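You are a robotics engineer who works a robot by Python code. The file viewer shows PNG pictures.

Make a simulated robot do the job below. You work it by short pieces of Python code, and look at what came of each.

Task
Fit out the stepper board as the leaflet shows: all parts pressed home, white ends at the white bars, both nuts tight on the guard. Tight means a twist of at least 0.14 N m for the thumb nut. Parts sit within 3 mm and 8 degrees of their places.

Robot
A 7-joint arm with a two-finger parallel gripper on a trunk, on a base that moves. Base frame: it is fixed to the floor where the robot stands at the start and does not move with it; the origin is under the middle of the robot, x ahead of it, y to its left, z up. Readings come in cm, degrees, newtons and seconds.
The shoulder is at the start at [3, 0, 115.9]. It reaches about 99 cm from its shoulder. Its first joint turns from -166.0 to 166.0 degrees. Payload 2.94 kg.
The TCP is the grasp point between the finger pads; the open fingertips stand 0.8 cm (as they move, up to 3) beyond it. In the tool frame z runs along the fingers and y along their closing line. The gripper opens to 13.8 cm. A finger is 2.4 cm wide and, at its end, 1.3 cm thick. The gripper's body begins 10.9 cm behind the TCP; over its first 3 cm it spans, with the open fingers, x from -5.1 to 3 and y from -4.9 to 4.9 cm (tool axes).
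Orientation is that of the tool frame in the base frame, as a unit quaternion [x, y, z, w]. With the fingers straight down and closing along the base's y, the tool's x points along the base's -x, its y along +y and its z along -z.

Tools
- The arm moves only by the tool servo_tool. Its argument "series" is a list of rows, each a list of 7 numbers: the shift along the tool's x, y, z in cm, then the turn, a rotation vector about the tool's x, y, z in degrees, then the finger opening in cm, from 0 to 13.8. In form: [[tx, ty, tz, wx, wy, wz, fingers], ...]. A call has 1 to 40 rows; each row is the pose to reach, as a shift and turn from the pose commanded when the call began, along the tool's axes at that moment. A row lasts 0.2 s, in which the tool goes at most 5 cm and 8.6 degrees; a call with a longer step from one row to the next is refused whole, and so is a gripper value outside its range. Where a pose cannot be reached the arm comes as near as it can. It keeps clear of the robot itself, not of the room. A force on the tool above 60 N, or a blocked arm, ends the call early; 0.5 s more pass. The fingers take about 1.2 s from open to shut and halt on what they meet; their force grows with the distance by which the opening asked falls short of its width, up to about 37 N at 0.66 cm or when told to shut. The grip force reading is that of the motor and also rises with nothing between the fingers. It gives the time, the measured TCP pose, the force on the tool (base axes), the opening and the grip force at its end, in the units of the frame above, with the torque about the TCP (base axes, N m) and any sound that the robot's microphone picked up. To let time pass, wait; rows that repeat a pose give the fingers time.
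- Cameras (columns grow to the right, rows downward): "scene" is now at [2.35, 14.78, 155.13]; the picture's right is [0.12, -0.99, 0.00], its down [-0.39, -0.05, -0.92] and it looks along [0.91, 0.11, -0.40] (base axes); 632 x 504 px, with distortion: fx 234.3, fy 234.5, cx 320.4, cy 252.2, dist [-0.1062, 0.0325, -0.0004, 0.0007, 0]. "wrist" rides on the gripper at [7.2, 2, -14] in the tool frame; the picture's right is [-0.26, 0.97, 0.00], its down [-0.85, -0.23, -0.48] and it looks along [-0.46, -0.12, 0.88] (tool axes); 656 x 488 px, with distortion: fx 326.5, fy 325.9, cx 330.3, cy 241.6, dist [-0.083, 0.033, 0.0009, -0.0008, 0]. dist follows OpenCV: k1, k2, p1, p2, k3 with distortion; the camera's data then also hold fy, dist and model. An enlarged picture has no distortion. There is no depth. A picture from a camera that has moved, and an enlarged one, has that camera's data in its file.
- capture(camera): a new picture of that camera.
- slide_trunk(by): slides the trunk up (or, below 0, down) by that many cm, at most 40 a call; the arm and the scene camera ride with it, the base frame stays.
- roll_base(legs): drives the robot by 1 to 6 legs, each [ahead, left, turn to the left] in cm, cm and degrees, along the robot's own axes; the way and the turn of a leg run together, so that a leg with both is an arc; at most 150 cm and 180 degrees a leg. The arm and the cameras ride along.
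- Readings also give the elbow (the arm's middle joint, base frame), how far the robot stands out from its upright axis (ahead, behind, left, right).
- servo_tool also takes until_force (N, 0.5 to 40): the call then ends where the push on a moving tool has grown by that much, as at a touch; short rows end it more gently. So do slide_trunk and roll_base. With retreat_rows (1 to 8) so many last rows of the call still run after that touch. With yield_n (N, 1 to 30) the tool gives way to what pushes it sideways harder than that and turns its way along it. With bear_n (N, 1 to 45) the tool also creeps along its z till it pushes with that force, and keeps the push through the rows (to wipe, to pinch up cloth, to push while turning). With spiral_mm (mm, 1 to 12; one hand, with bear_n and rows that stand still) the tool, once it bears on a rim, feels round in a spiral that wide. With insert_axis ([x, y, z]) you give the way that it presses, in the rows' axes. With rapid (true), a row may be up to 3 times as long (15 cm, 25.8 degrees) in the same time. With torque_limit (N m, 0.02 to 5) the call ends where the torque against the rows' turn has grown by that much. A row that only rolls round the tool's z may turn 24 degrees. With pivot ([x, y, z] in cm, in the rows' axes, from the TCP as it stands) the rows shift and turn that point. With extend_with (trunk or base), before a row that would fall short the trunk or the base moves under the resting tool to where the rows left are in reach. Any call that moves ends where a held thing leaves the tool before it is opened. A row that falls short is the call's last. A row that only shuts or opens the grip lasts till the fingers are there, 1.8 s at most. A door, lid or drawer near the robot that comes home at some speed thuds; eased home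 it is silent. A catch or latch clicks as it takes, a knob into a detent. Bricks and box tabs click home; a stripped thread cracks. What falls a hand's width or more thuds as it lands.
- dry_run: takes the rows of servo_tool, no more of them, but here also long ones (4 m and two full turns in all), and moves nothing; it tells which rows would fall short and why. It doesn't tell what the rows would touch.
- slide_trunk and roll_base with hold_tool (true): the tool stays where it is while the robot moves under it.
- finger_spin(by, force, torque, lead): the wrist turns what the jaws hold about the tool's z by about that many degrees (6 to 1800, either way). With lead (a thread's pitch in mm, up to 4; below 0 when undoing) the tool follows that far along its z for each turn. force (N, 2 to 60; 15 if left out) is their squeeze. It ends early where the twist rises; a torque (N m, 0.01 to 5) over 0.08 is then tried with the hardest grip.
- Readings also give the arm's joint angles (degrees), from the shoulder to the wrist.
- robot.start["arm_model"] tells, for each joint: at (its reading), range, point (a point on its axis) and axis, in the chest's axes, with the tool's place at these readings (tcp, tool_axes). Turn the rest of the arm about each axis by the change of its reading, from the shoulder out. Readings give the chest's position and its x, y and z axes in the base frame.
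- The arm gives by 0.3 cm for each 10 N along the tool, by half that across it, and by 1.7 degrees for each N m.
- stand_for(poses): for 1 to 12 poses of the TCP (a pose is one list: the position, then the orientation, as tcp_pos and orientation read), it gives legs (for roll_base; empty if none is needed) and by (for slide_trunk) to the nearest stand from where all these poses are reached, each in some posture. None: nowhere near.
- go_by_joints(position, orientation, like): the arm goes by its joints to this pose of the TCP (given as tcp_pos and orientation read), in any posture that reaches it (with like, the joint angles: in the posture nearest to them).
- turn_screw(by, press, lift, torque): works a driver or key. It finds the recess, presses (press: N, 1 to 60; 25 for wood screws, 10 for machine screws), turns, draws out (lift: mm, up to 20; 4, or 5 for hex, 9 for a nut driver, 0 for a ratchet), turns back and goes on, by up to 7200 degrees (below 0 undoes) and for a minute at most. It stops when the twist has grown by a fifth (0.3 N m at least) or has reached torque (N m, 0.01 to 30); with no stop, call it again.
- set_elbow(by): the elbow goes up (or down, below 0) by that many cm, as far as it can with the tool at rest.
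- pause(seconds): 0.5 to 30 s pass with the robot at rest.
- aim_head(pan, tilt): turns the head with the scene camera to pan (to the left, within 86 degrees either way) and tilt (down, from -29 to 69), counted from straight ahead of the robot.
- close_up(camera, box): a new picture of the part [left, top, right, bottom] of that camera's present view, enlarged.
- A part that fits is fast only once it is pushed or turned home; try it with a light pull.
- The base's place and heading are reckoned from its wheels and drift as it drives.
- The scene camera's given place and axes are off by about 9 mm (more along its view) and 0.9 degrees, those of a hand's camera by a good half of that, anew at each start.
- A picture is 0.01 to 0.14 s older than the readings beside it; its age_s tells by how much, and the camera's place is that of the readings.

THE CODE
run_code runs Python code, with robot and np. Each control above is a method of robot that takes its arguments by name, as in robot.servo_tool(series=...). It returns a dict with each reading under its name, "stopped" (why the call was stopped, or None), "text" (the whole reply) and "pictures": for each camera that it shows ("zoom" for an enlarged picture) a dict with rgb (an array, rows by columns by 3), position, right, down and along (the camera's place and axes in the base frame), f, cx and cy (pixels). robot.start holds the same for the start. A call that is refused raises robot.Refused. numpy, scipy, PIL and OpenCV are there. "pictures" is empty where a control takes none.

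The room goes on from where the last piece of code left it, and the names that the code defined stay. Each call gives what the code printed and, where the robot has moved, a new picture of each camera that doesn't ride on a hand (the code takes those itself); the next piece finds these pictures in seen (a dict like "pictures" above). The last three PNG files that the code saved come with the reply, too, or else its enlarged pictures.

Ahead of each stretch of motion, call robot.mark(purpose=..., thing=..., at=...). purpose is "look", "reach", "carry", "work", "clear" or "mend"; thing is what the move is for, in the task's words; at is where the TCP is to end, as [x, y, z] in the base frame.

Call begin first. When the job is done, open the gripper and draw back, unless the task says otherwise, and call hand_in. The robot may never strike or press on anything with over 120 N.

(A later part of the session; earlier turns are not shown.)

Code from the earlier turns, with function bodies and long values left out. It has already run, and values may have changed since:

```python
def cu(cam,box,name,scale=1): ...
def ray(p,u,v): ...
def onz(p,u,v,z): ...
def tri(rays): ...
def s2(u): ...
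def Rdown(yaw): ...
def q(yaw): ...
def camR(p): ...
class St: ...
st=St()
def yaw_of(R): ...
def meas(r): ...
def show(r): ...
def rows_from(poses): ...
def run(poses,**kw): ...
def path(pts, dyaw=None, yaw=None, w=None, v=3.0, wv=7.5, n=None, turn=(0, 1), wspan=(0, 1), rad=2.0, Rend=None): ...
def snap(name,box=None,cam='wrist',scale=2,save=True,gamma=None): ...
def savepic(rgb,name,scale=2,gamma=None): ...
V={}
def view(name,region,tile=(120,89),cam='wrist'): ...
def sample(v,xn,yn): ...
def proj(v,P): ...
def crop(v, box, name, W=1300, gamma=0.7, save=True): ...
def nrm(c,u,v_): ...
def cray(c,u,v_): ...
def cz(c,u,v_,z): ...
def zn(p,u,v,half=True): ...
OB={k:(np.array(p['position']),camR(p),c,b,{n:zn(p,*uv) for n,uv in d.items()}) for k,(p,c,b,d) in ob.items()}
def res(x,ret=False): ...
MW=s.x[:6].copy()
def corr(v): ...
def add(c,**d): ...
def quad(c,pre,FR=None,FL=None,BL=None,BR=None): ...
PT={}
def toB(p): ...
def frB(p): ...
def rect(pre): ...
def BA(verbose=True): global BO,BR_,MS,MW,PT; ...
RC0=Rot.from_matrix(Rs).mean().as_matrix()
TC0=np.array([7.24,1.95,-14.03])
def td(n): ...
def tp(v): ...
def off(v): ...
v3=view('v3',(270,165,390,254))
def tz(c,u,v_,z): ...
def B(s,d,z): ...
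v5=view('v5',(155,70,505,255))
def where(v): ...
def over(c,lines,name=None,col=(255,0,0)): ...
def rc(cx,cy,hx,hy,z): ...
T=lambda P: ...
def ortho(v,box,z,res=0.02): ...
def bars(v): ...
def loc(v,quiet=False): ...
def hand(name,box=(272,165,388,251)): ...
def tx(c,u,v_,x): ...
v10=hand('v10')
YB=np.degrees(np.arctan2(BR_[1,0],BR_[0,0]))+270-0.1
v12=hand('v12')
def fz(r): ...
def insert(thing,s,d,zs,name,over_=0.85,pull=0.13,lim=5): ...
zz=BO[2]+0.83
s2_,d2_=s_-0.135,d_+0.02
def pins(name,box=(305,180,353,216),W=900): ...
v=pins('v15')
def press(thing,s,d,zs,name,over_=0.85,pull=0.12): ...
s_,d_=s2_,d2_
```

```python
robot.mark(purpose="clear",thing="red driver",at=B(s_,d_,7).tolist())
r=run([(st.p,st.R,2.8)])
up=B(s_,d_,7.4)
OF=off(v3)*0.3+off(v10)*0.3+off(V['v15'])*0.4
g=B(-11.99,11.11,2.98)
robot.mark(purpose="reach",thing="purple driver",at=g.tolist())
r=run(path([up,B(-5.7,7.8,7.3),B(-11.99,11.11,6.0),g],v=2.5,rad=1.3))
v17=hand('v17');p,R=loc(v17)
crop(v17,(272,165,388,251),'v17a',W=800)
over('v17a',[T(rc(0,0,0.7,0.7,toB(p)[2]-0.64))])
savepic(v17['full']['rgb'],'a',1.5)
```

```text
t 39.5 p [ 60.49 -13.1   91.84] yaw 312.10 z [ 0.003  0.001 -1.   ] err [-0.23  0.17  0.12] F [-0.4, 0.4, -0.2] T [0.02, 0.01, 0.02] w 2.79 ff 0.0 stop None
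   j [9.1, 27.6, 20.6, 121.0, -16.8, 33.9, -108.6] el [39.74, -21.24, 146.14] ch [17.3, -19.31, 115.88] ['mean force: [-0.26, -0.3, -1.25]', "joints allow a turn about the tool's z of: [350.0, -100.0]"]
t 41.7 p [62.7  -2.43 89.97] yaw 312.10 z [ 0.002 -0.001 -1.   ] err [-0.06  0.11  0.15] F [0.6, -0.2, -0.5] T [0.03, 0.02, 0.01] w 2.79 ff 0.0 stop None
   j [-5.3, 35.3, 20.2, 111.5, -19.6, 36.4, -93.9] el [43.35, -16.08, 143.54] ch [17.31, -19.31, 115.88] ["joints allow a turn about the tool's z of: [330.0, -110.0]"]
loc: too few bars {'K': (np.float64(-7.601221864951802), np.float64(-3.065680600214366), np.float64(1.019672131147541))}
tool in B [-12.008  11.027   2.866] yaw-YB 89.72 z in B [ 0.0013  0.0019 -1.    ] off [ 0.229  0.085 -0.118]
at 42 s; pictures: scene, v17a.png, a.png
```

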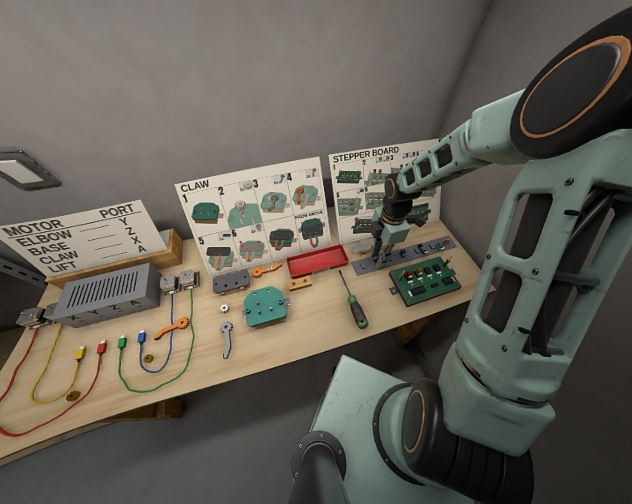

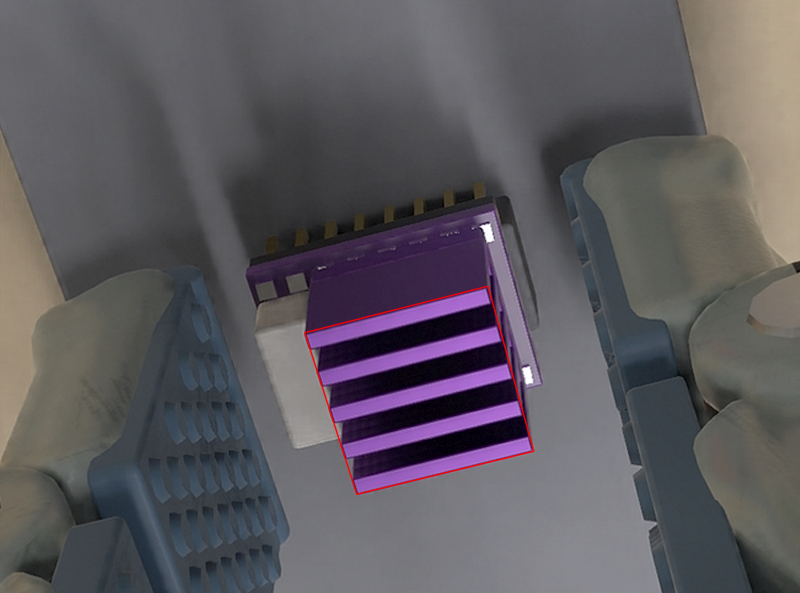

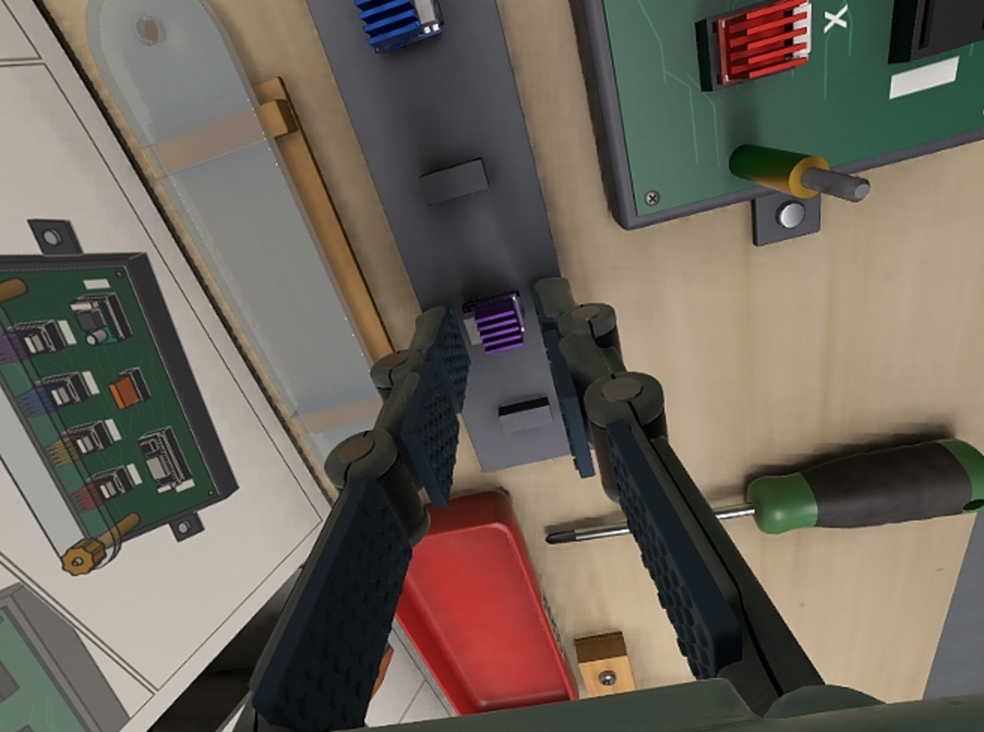

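```python
view('v17',(415,5,650,170));view('v17',(50,0,160,82),tile=(110,82))
crop(v17,(410,-15,680,175),'v17b',W=1100);crop(v17,(30,-20,200,110),'v17c',W=800)
```

```text
at 42 s; pictures: v17b.png, v17c.png
```

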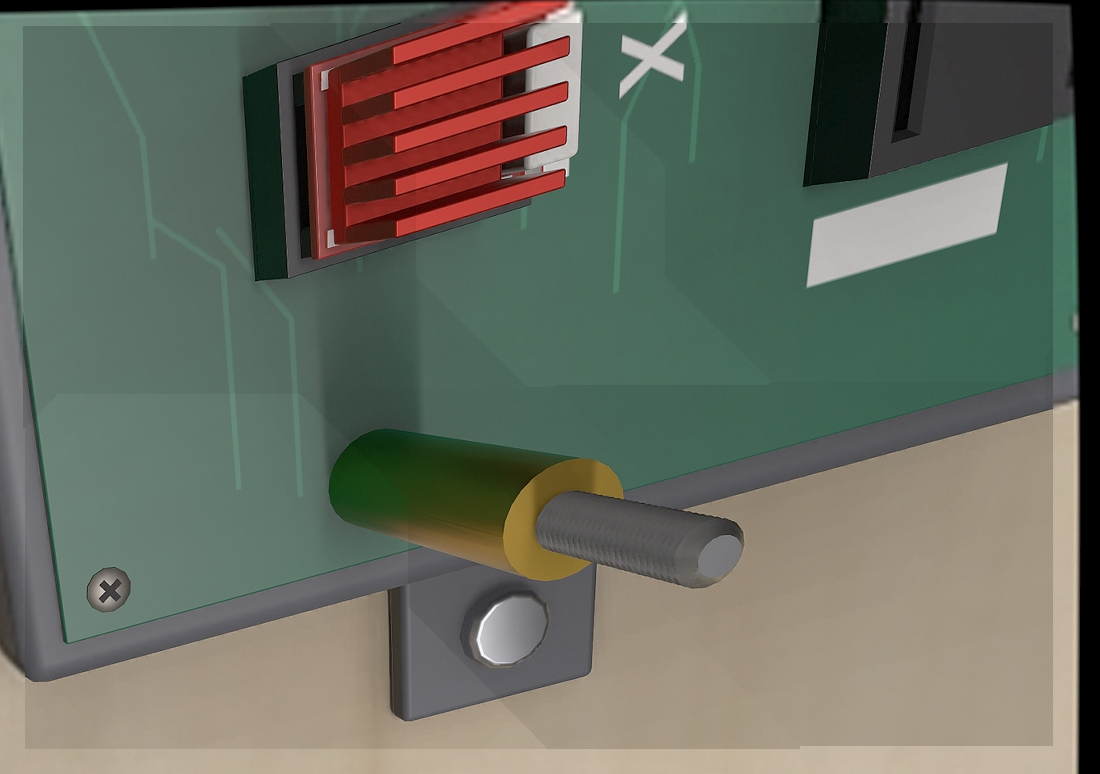

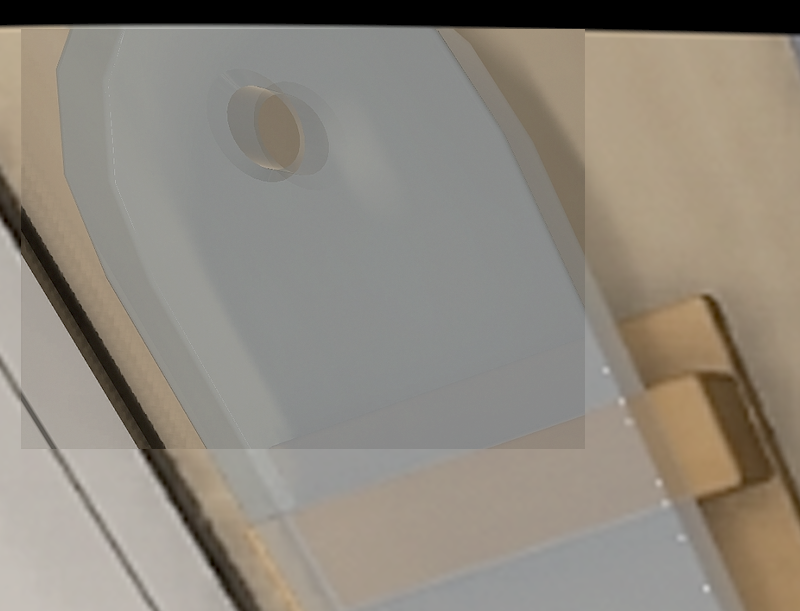

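```python
quad('v17b','bK',BR=(814,220),FR=(1008,163),FL=(996,232),BL=(807,288));quad('v17b','sX',BR=(277,63),BL=(288,278));quad('v17b','sK',BL=(868,179))
add('v17b',hBL=(110,590),postL=(719,556),tabL=(510,628))
quad('v17a','ph',BR=(305,334),FR=(488,287),FL=(533,451),BL=(357,494))
OB['v5'][4].pop('sXFR');OB['v10'][4].pop('sKBR')
BA(verbose=False)
p,R=where(v17);rect('ph');print('TC from MW',TC0+RC0@MW[:3])
if toB(p)[2]>2.9:
    r=run([(st.p,st.R,0.0)])
    v18=hand('v18');v18['o'],v18['R']=v17['o'],v17['R']
    crop(v18,(272,165,388,251),'v18a',W=800)
    if abs(r['width']-1.4)<0.08:
        OF=off(v5)*0.5+off(v10)*0.5
        robot.mark(purpose="carry",thing="purple driver",at=B(5.4,2.41,4.8).tolist())
        r=run(path([st.p+[0,0,4.7],B(3.6,7.6,8.6),B(5.4,2.41,8.3),B(5.4,2.41,5.75)],yaw=YB-90,dyaw=-180,v=2.2,wv=8.3,turn=(0.08,0.78),rad=1.5))
        v=pins('v19');savepic(v['full']['rgb'],'a',1.5)
```

```text
cost 119.6 368 MW [-0.05 -0.08  0.8 ] [-0.18 -0.33  0.15] MS [ 0.23  0.71 -1.35] [0.45 0.63 0.24]
board [ 62.41 -18.95  87.06] -47.85
tool in B [-11.982  11.092   2.929] yaw-YB 89.78 z in B [ 0.0009  0.0003 -1.    ] off [ 0.176  0.085 -0.172]
ph {'FR': [-11.31, 10.4], 'FL': [-12.69, 10.4], 'BL': [-12.69, 11.79], 'BR': [-11.3, 11.79]} c [-11.996  11.093   0.678]
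TC from MW [  6.9555951    1.82118894 -13.28557934]
t 42.4 p [62.7  -2.43 89.96] yaw 312.10 z [ 0.002 -0.001 -1.   ] err [-0.06  0.11  0.14] F [0.0, 1.0, 0.0] T [-0.02, 0.02, -0.01] w 1.42 ff 37.0 stop None
   j [-5.3, 35.3, 20.2, 111.5, -19.6, 36.4, -94.0] el [43.35, -16.08, 143.54] ch [17.3, -19.31, 115.87] ['mean force: [0.18, 0.09, 0.45]', "joints allow a turn about the tool's z of: [330.0, -110.0]"]
t 48.3 p [ 67.97 -21.13  92.71] yaw 132.25 z [ 0.001  0.006 -1.   ] err [0.03 0.16 0.12] F [-0.1, 0.5, -0.2] T [-0.03, 0.01, 0.02] w 1.42 ff 36.6 stop None
   j [-13.9, 34.4, -20.7, 106.8, 17.7, 42.0, 31.0] el [42.93, -14.87, 143.79] ch [17.21, -19.33, 115.8] ["joints allow a turn about the tool's z of: [170.0, -270.0]"]
loc: too few bars {'Z': (np.float64(1.5736850393698498), np.float64(0.4668425196850385), np.float64(1.0281319570937058))}
tool in B [5.218 2.382 5.798] yaw-YB -89.94 z in B [-0.003   0.0024 -1.    ] off [ 0.27  -0.065 -0.272]
at 48 s; pictures: scene, v18a.png, v19z.png, a.png
```

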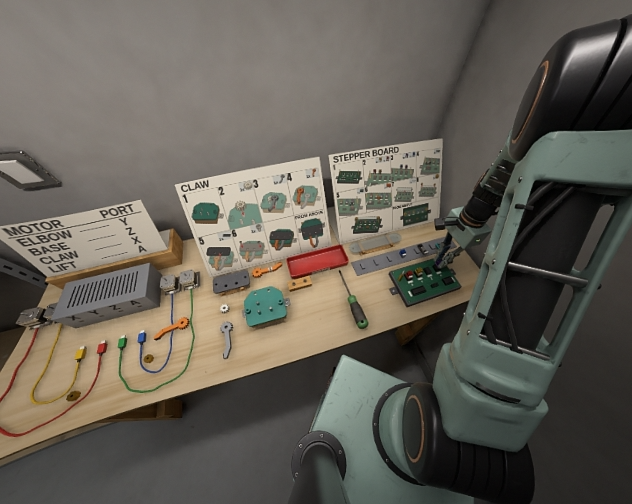

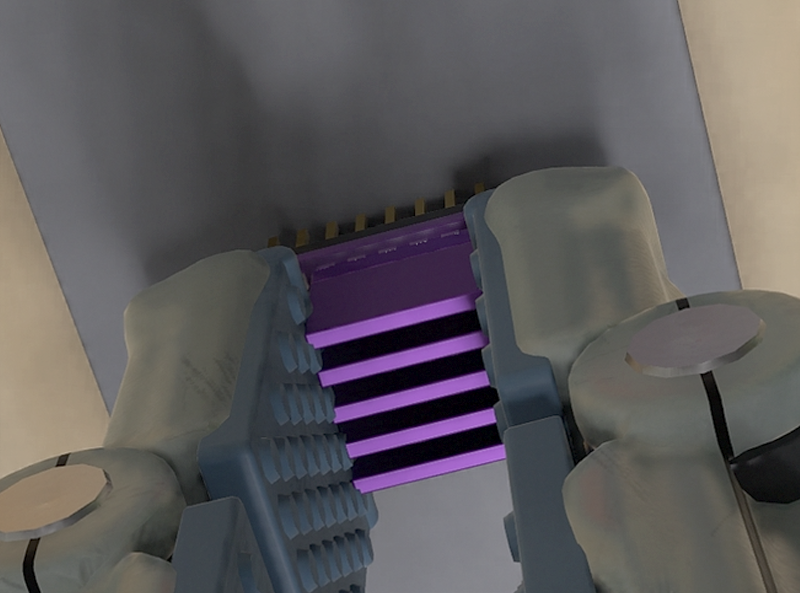

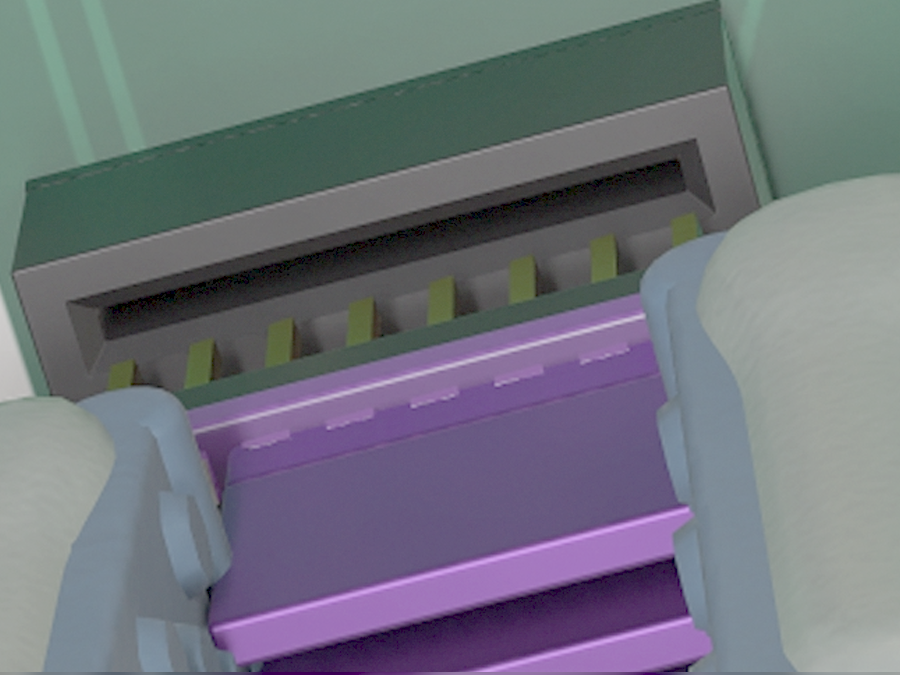

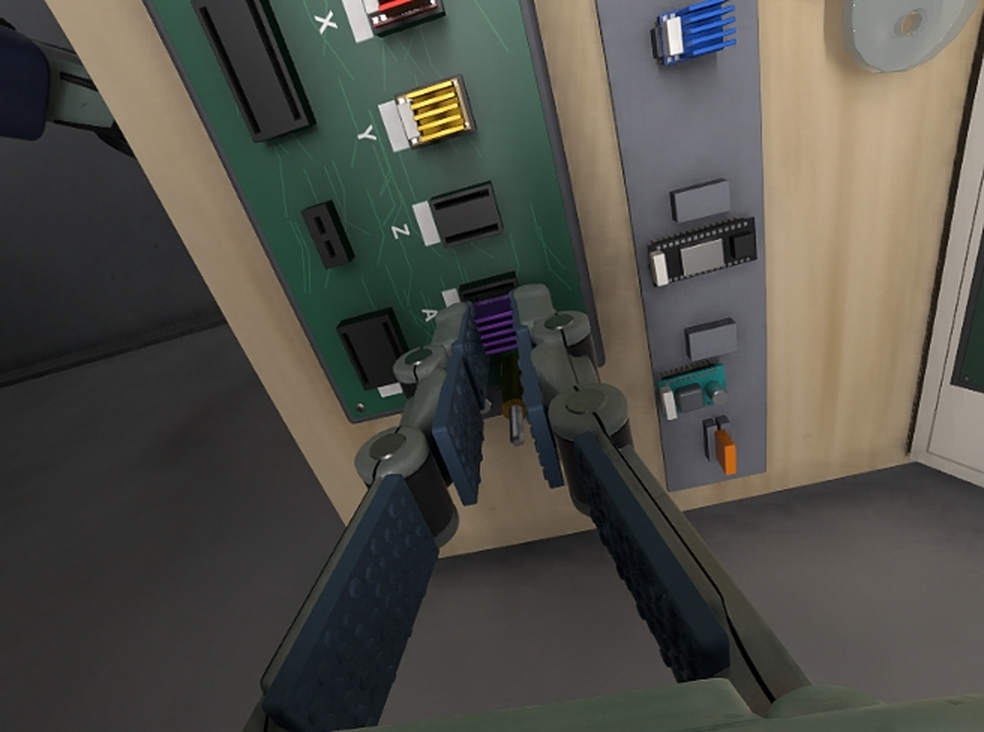

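```python
v19=V['v19']
view('v19',(150,70,350,290));view('v19',(420,110,525,335),tile=(105,78));view('v19',(550,0,656,79),tile=(106,79))
crop(v19,(140,60,380,295),'v19b',W=1100);crop(v19,(415,105,535,340),'v19c',W=700)
```

```text
at 48 s; pictures: v19b.png, v19c.png
```

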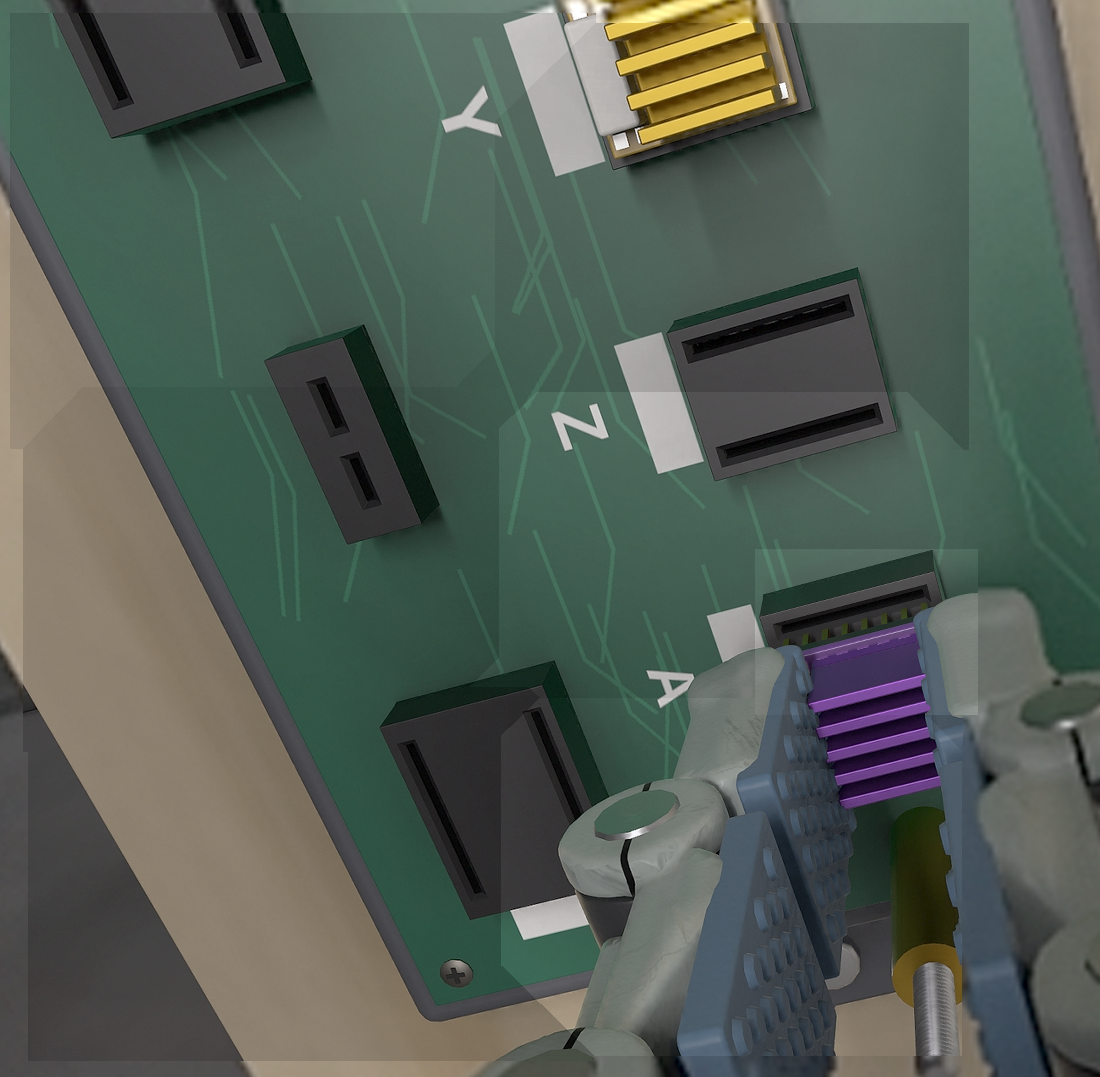

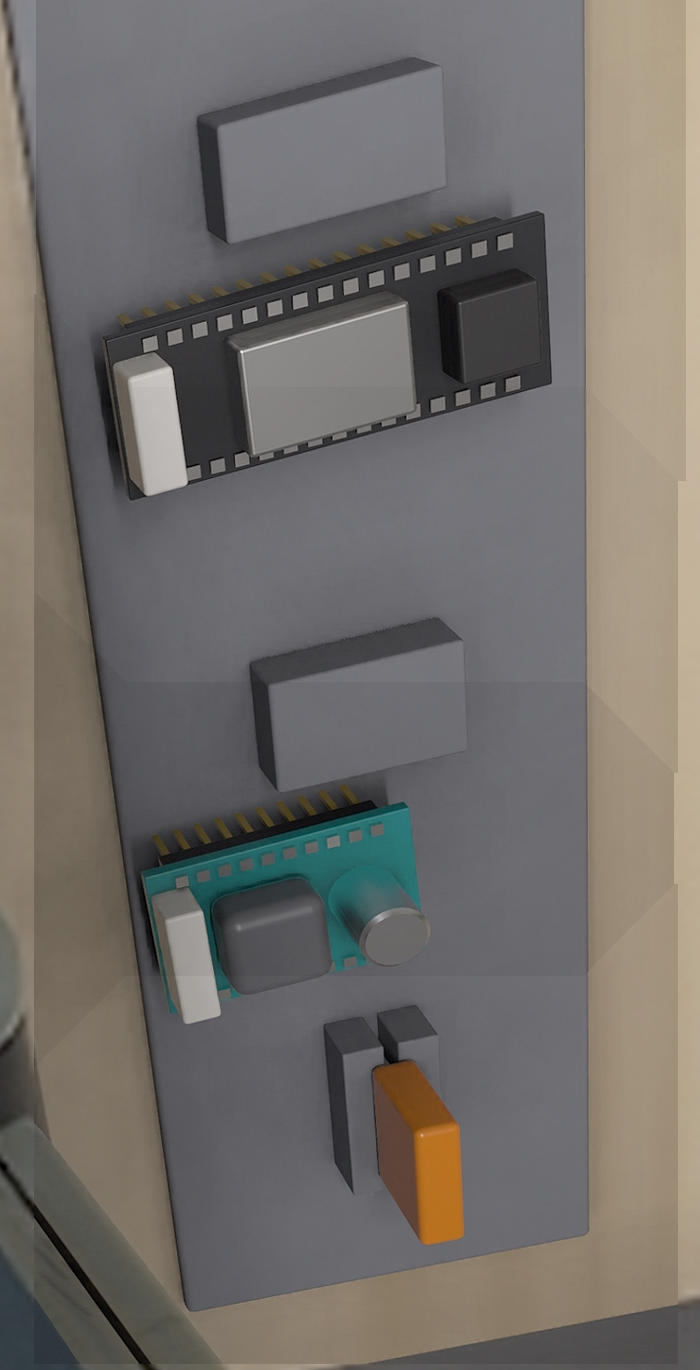

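```python
quad('v19b','bZ',FL=(614,346),BL=(662,333),BR=(703,461),FR=(659,473));quad('v19b','bY',FL=(503,23),FR=(556,176),BR=(605,161));quad('v19b','bA',FL=(707,615),BL=(751,604))
quad('v19b','sZ',FL=(667,334),BL=(860,279),BR=(897,431),FR=(716,481));quad('v19b','sF',FL=(265,361),BL=(342,338),BR=(419,524),FR=(347,544))
quad('v19b','sK',FR=(112,138),BR=(285,85));quad('v19b','sT',FL=(380,726),BL=(542,685),FR=(472,919));add('v19b',hFR=(456,974),postR=(938,1072))
quad('v19z','sA',FL=(13,273),BL=(727,87))
quad('v19c','kp',FL=(104,339),BL=(544,215),BR=(551,384),FR=(131,500));quad('v19c','tp',FL=(143,877),BL=(408,808),FR=(169,1013));add('v19c',mFR=(189,1311),mBR=(589,1233))
BA(verbose=True)
p,R=where(v19)
for pre in 'sA sZ sT sF sK kp tp'.split(): rect(pre)
print(toB(PT['postR']),toB(cz('v19b',524,939,BO[2])))
for z in (4.58,4.63):
    P=np.array([toB(p+R@tz('v19z',*uv,z)) for uv in [(122,362),(685,215)]]);print(z,P.round(3),P.mean(0))
print([toB(cz('v19z',*uv,BO[2]+0.83))[:2].round(3) for uv in [(13,273),(727,87),(66,302),(696,139),(714,211),(90,372)]])
```

```text
cost 151.6 436 MW [-0.02 -0.06  0.76] [-0.2  -0.32  0.16] MS [ 0.2   0.71 -1.34] [0.46 0.64 0.23]
   v1 [-0.04 -0.06 -0.12] [-0.03 -0.01 -0.1 ]
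   v2 [0.05 0.   0.04] [-0.02 -0.07  0.08]
   sv4 [ 0.   -0.01  0.  ] [-0.02 -0.01 -0.01]
   v3 [ 0.    0.05 -0.02] [-0.02  0.03 -0.05]
   v5 [-0.03  0.01  0.  ] [ 0.04  0.02 -0.03]
   v10 [-0.01  0.03  0.01] [ 0.06 -0.04  0.01]
   v9 [-0.05  0.05 -0.02] [-0.11 -0.03 -0.02]
   v17 [0.06 0.05 0.06] [-0.02  0.05  0.05]
   v19 [ 0.12 -0.06 -0.04] [-0.03 -0.02  0.  ]
board [ 62.39 -18.92  87.11] -47.87
tool in B [5.4   2.451 5.766] yaw-YB -89.93 z in B [-0.0019  0.0025 -1.    ] off [ 0.116 -0.008 -0.288]
sA {'FR': [6.29, 1.08], 'FL': [4.51, 1.06], 'BL': [4.5, 3.37], 'BR': [6.29, 3.38]} c [5.397 2.221 0.831]
sZ {'FR': [2.69, 1.08], 'FL': [0.91, 1.07], 'BL': [0.91, 3.37], 'BR': [2.7, 3.36]} c [1.803 2.22  0.831]
sT {'FR': [7.74, -4.2], 'FL': [4.64, -4.23], 'BL': [4.65, -1.94], 'BR': [7.75, -1.94]} c [ 6.194 -3.08   0.831]
sF {'FR': [2.24, -3.58], 'FL': [-0.04, -3.58], 'BL': [-0.05, -2.59], 'BR': [2.24, -2.6]} c [ 1.095 -3.089  0.833]
sK {'FR': [-2.67, -4.13], 'FL': [-6.96, -4.12], 'BL': [-6.94, -2.04], 'BR': [-2.65, -2.05]} c [-4.806 -3.085  0.83 ]
kp {'FR': [6.97, 8.89], 'FL': [5.16, 8.8], 'BL': [5.05, 13.2], 'BR': [6.84, 13.25]} c [ 6.005 11.033 -0.716]
tp {'FR': [13.84, 8.56], 'FL': [11.76, 8.48], 'BL': [11.64, 11.58], 'BR': [13.74, 11.64]} c [12.744 10.066 -0.717]
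[8.54036684 2.20461425 5.56580382] [ 8.69777615 -3.98590323  0.        ]
4.58 [[4.749 1.367 1.185]
 [4.746 3.153 1.189]] [4.74736043 2.26006471 1.18719433]
4.63 [[4.767 1.359 1.135]
 [4.763 3.15  1.139]] [4.76510775 2.25449748 1.13714653]
[array([4.504, 1.068]), array([4.508, 3.358]), array([4.639, 1.199]), array([4.644, 3.225]), array([4.884, 3.221]), array([4.88 , 1.203])]
at 48 s; pictures: none, as the robot has not moved
```

```python
OF=off(v19);s_,d_=5.38,2.405
def enter(thing,s,d,zs,hs=(0.75,0.6,0.45,0.3),R=None):
    robot.mark(purpose="work",thing=thing,at=B(s,d,zs).tolist())
    r=run([(B(s,d,zs+h),st.R if R is None else R,0) for h in hs],until_force=10)
    return not(r['stopped'] or fz(r)>4.0)
if enter("purple driver",s_,d_,4.8):
    ok=press("purple driver",s_,d_,4.8,'v20')
else: pins('v20')
```

```text
t 49.5 p [ 67.81 -21.12  92.  ] yaw 132.35 z [ 0.002  0.004 -1.   ] err [-0.09  0.19  0.08] F [0.2, 0.1, -0.4] T [0.0, 0.02, -0.04] w 1.42 ff 36.5 stop None
   j [-13.6, 35.0, -20.3, 107.1, 18.0, 41.0, 30.6] el [43.35, -14.82, 143.56] ch [17.22, -19.33, 115.8] ["joints allow a turn about the tool's z of: [170.0, -270.0]"]
t 50.9 p [ 67.74 -21.3   91.7 ] yaw 132.35 z [ 0.003  0.003 -1.   ] err [-0.16  0.01  0.93] F [-1.3, 0.5, 20.9] T [0.01, 0.11, 0.04] w 1.42 ff 37.0 stop None
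   j [-13.4, 35.5, -20.1, 106.9, 18.3, 40.6, 30.4] el [43.3, -14.93, 143.33] ch [17.11, -19.31, 115.78] ["joints allow a turn about the tool's z of: [180.0, -270.0]", 'heard: snap']
loc: too few bars {'Z': (np.float64(1.7365793650791328), np.float64(0.5828968253968246), np.float64(1.0200364298724953))}
tool in B [5.34  2.46  4.853] yaw-YB -89.79 z in B [ 0.0001  0.0052 -1.    ] off [ 0.103 -0.075 -1.191]
zero-force height 4.72 seen 4.85
t 52.0 p [ 67.75 -21.3   91.7 ] yaw 132.35 z [ 0.003  0.007 -1.   ] err [-0.15  0.01 -0.03] F [1.2, -0.8, -1.9] T [0.0, -0.05, 0.01] w 1.42 ff 36.6 stop None
   j [-13.4, 35.2, -20.1, 107.2, 18.2, 40.6, 30.5] el [43.57, -15.04, 143.64] ch [17.14, -19.37, 115.78] ['mean force: [0.63, 0.26, -2.71]', "joints allow a turn about the tool's z of: [170.0, -270.0]"]
loc: too few bars {'Z': (np.float64(1.8285106382976382), np.float64(0.6380614657210395), np.float64(1.0273224043715847))}
tool in B [5.44  2.515 4.854] yaw-YB -89.93 z in B [-0.0016  0.0034 -1.    ] off [-0.006 -0.037 -0.234]
at 52 s; pictures: scene, v20pz.png
```

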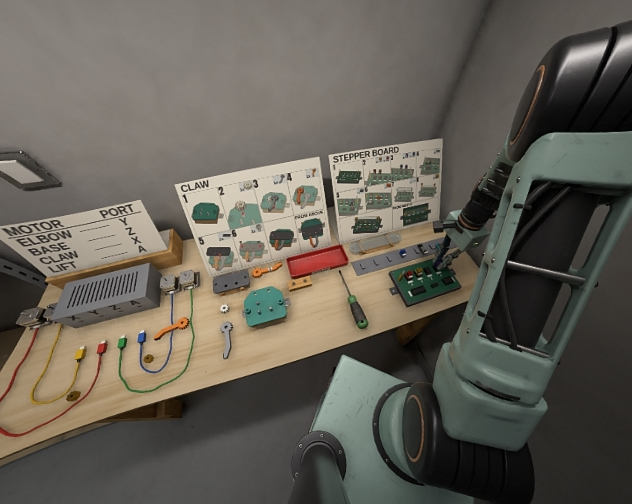

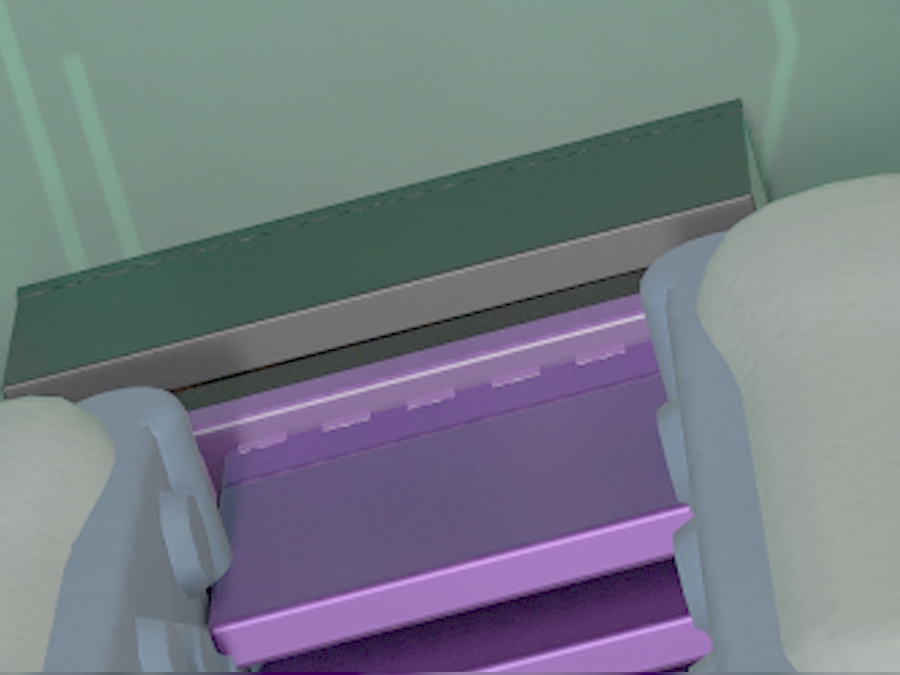

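```python
rect('uh')
robot.mark(purpose="clear",thing="purple driver",at=B(s_,d_,7).tolist())
r=run([(st.p,st.R,2.8)])
up=B(s_,d_,7.2)
OF=off(v10)*0.7+off(v19)*0.3
g=B(-2.0,11.49,2.98)
robot.mark(purpose="reach",thing="blue driver",at=g.tolist())
r=run(path([up,B(-2.0,11.49,6.5),g],v=2.5,rad=1.3))
v21=hand('v21');corr(v21);p,R=where(v21)
crop(v21,(272,165,388,251),'v21a',W=800)
over('v21a',[T(rc(0,0,0.7,0.7,2.98-0.65))])
```

```text
uh {'FR': [-1.31, 10.8], 'FL': [-2.72, 10.81], 'BL': [-2.71, 12.2], 'BR': [-1.3, 12.2]} c [-2.013 11.503  0.682]
t 52.6 p [ 67.89 -21.27  91.81] yaw 132.35 z [ 0.003  0.007 -1.   ] err [-0.01  0.04  0.08] F [-0.1, 0.5, 0.4] T [0.01, -0.02, -0.01] w 2.77 ff 0.1 stop None
   j [-13.5, 35.1, -20.1, 107.1, 18.1, 40.7, 30.6] el [43.29, -15.28, 143.69] ch [17.12, -19.37, 115.79] ['mean force: [0.14, 0.16, -1.05]', "joints allow a turn about the tool's z of: [170.0, -270.0]"]
t 54.9 p [69.47 -9.52 89.94] yaw 132.35 z [ 0.001  0.002 -1.   ] err [-0.25  0.18  0.13] F [0.7, 0.4, -0.3] T [-0.02, 0.01, 0.03] w 2.77 ff 0.0 stop None
   j [-25.0, 40.2, -18.4, 101.2, 18.1, 41.4, 44.7] el [43.78, -9.42, 141.41] ch [17.11, -19.37, 115.79] ["joints allow a turn about the tool's z of: [160.0, -280.0]"]
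tool in B [-2.02  11.609  3.056] yaw-YB -89.83 z in B [ 0.0006  0.0001 -1.    ] off [ 0.083 -0.066 -0.353]
at 55 s; pictures: scene, v21a.png
```

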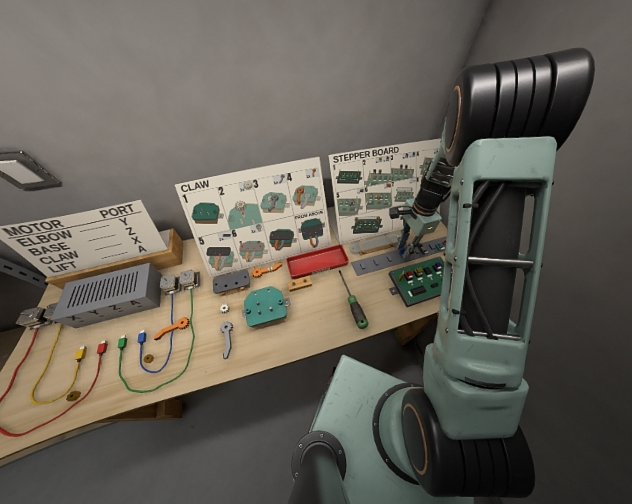

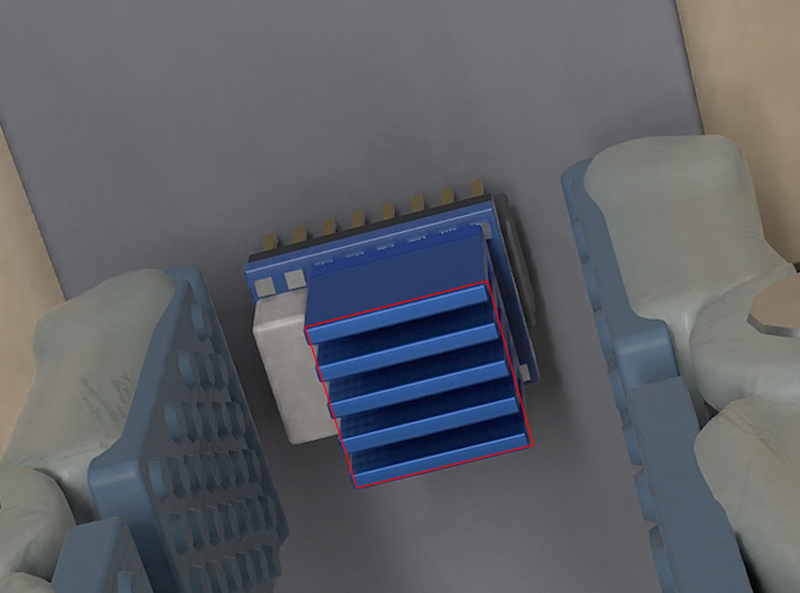

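```python
view('v21',(385,150,495,232),tile=(110,82));view('v21',(340,265,445,420),tile=(105,78))
r=run([(st.p,st.R,0.0)])
if abs(r['width']-1.4)<0.08:
    OF=off(v19)
    robot.mark(purpose="carry",thing="blue driver",at=B(1.8,2.41,4.8).tolist())
    r=run(path([st.p+[0,0,5.0],B(1.8,2.41,8.3),B(1.8,2.41,5.75)],v=2.2,rad=1.3))
    v=pins('v22');view('v22',(150,110,330,300));crop(v,(130,60,400,335),'v22b',W=1000)
```

```text
t 55.6 p [69.44 -9.53 89.94] yaw 132.35 z [ 0.001  0.002 -1.   ] err [-0.28  0.17  0.13] F [0.0, 0.5, -0.1] T [0.01, -0.03, 0.0] w 1.38 ff 36.8 stop None
   j [-25.0, 40.2, -18.4, 101.3, 18.1, 41.4, 44.7] el [43.78, -9.42, 141.41] ch [17.11, -19.37, 115.79] ['mean force: [-0.02, -0.05, 0.42]', "joints allow a turn about the tool's z of: [160.0, -280.0]"]
t 58.0 p [ 65.37 -18.53  92.64] yaw 132.35 z [ 0.  0. -1.] err [-0.13  0.12  0.07] F [0.6, -0.5, 0.0] T [0.0, 0.01, 0.0] w 1.38 ff 36.6 stop None
   j [-18.5, 31.7, -21.6, 112.0, 17.8, 39.5, 33.8] el [41.07, -13.83, 144.68] ch [17.12, -19.36, 115.77] ["joints allow a turn about the tool's z of: [170.0, -270.0]"]
loc: too few bars {'K': (np.float64(-7.658762813715127), np.float64(-3.11693884764935), np.float64(1.0306010928961749))}
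tool in B [1.772 2.466 5.777] yaw-YB -89.89 z in B [ 0.0007  0.     -1.    ] off [ 0.093 -0.066 -0.315]
at 58 s; pictures: scene, v22z.png, v22b.png
```

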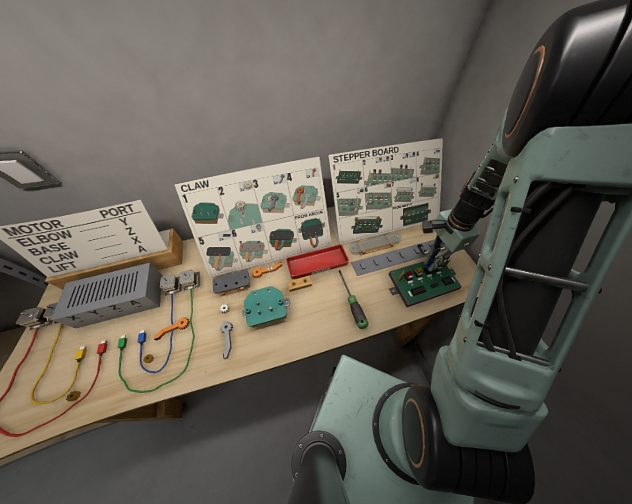

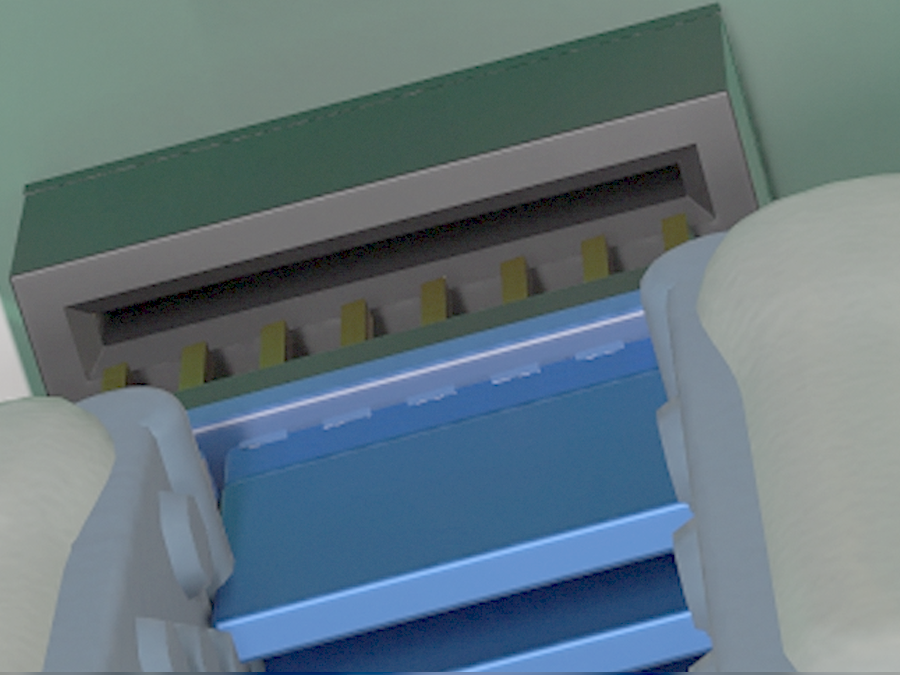

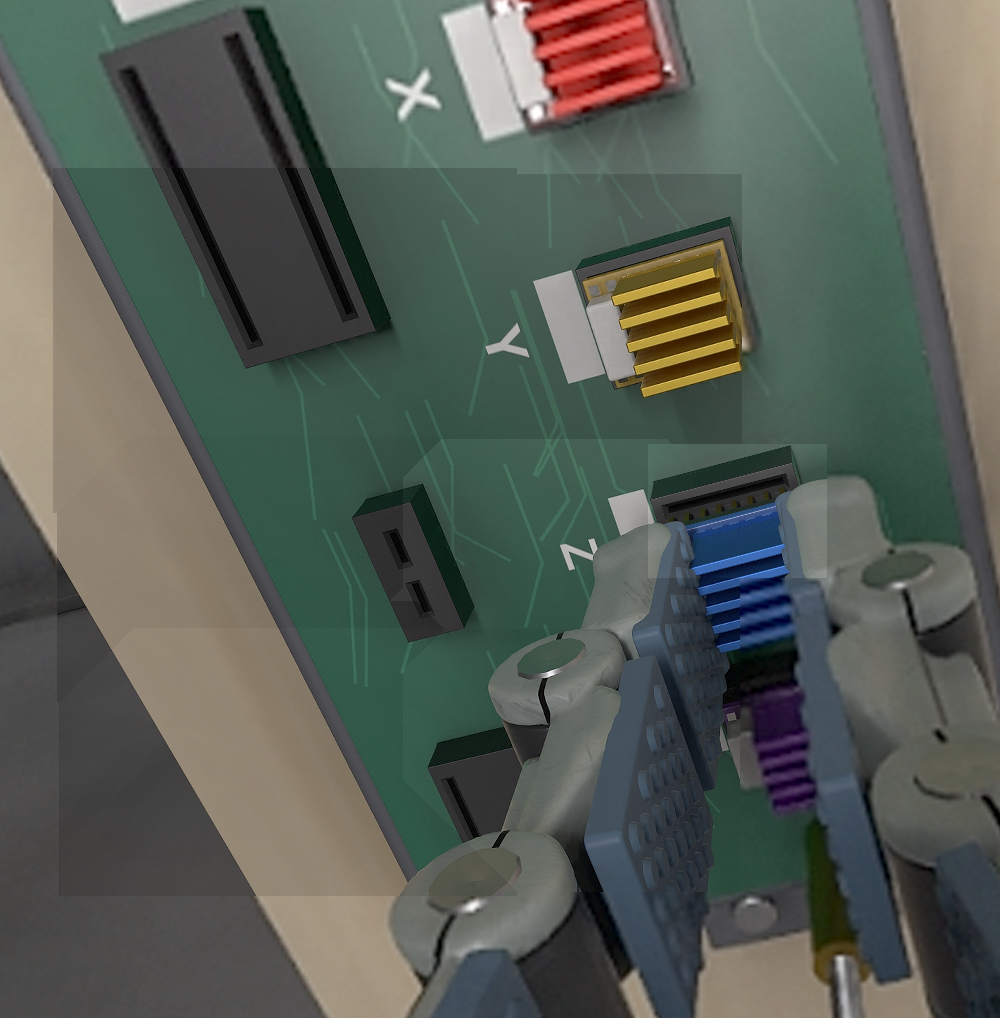

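```python
s_,d_=1.79,2.38
if enter("blue driver",s_,d_,4.8):
    ok=press("blue driver",s_,d_,4.8,'v23')
else: pins('v23')
# module geometry
quad('v12b','kp',BR=(115,329),FR=(643,104),FL=(781,398),BL=(274,601))
crop(v12,(300,10,490,235),'v12c',W=900)
for n,a in dict(kshFL=[('v19c',240,347),('v9b',775,275),('v10c',611,581)],kshBL=[('v19c',410,302),('v9b',872,411),('v10c',720,566)],kwFL=[('v19c',124,378),('v9b',699,173)],kbBL=[('v19c',538,279),('v9b',935,511)],
   tcap=[('v19c',395,937),('v9b',160,541),('v10c',764,882)],tindBL=[('v19c',326,905),('v9b',185,452)],twBL=[('v19c',203,908),('v10c',634,853)],
   fTFL=[('v19c',415,1130),('v10c',802,982)],fTBL=[('v19c',459,1122),('v10c',828,977)],fTFR=[('v19c',420,1246),('v10c',812,1036)],fTBR=[('v19c',464,1239),('v10c',840,1032)],fBFL=[('v19c',372,1068),('v10c',784,908)],
   hoBL=[('v19c',438,1035),('v10c',829,887)],padKFR=[('v19c',229,245),('v10c',611,507)],padKBR=[('v19c',446,186),('v10c',748,481)],padTFR=[('v19c',279,792),('v10c',694,768)],padTBR=[('v19c',467,749),('v10c',816,748)]).items():
    x,e=tri([cray(*k) for k in a]);print(n,toB(x).round(2),np.round(e,2))
```

```text
t 59.1 p [ 65.44 -18.43  92.22] yaw 132.35 z [ 0.003  0.001 -1.   ] err [-0.03  0.23  0.3 ] F [1.7, 1.1, 0.2] T [0.05, -0.08, 0.03] w 1.38 ff 37.0 stop None
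   j [-18.2, 32.2, -21.2, 112.3, 18.3, 38.6, 33.3] el [41.4, -13.56, 144.99] ch [17.13, -19.35, 115.77] ["joints allow a turn about the tool's z of: [170.0, -270.0]"]
t 60.5 p [ 65.36 -18.58  91.84] yaw 132.20 z [ 0.006  0.004 -1.   ] err [-0.11  0.08  1.07] F [-1.6, 2.1, 24.3] T [0.07, 0.05, -0.06] w 1.38 ff 36.6 stop None
   j [-17.8, 32.7, -20.8, 112.2, 18.6, 38.0, 33.1] el [41.54, -13.53, 144.55] ch [16.96, -19.36, 115.94] ["joints allow a turn about the tool's z of: [170.0, -270.0]", 'heard: snap']
loc: too few bars {'K': (np.float64(-7.581768465909125), np.float64(-3.068984375000004), np.float64(1.0258652094717668))}
tool in B [1.772 2.456 4.909] yaw-YB -89.93 z in B [ 0.0036  0.005  -1.    ] off [ 0.072 -0.073 -1.247]
zero-force height 4.85 seen 4.91
t 61.6 p [ 65.36 -18.58  91.84] yaw 132.20 z [ 0.004  0.005 -1.   ] err [-0.11  0.08  0.02] F [2.4, 1.6, -0.7] T [0.09, -0.13, -0.04] w 1.38 ff 37.1 stop None
   j [-17.9, 32.4, -20.9, 112.6, 18.5, 37.9, 33.2] el [41.27, -13.72, 144.71] ch [17.25, -19.22, 115.86] ['mean force: [2.49, 1.27, 0.16]', "joints allow a turn about the tool's z of: [170.0, -270.0]"]
loc: too few bars {'K': (np.float64(-7.5836867977528435), np.float64(-3.0779634831460716), np.float64(1.0375227686703095))}
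tool in B [1.774 2.453 4.916] yaw-YB -89.96 z in B [ 0.0029  0.0039 -1.    ] off [ 0.073 -0.069 -0.205]
kshFL [ 5.44 10.02 -0.3 ] [0.   0.06 0.06]
kshBL [ 5.43 11.68 -0.25] [0.02 0.03 0.01]
kwFL [ 5.38  8.83 -0.09] [0.02 0.02]
kbBL [ 5.53 12.93 -0.27] [0.01 0.01]
tcap [12.71 10.98  0.25] [0.01 0.02 0.01]
tindBL [12.41 10.36 -0.26] [0.04 0.04]
twBL [11.96  8.95 -0.14] [0.04 0.04]
fTFL [15.59 11.1   0.35] [0.05 0.05]
fTBL [15.57 11.59  0.36] [0.03 0.03]
fTFR [17.44 11.02  0.36] [0. 0.]
fTBR [17.45 11.55  0.36] [0.01 0.01]
fBFL [15.58 11.05 -0.95] [0.02 0.02]
hoBL [15.41 11.95 -1.1 ] [0.02 0.02]
padKFR [ 4.62 10.24 -1.05] [0. 0.]
padKBR [ 4.59 12.39 -1.01] [0. 0.]
padTFR [11.23 10.23 -1.04] [0. 0.]
padTBR [11.2  12.38 -1.  ] [0. 0.]
at 62 s; pictures: scene, v23pz.png, v12c.png
```

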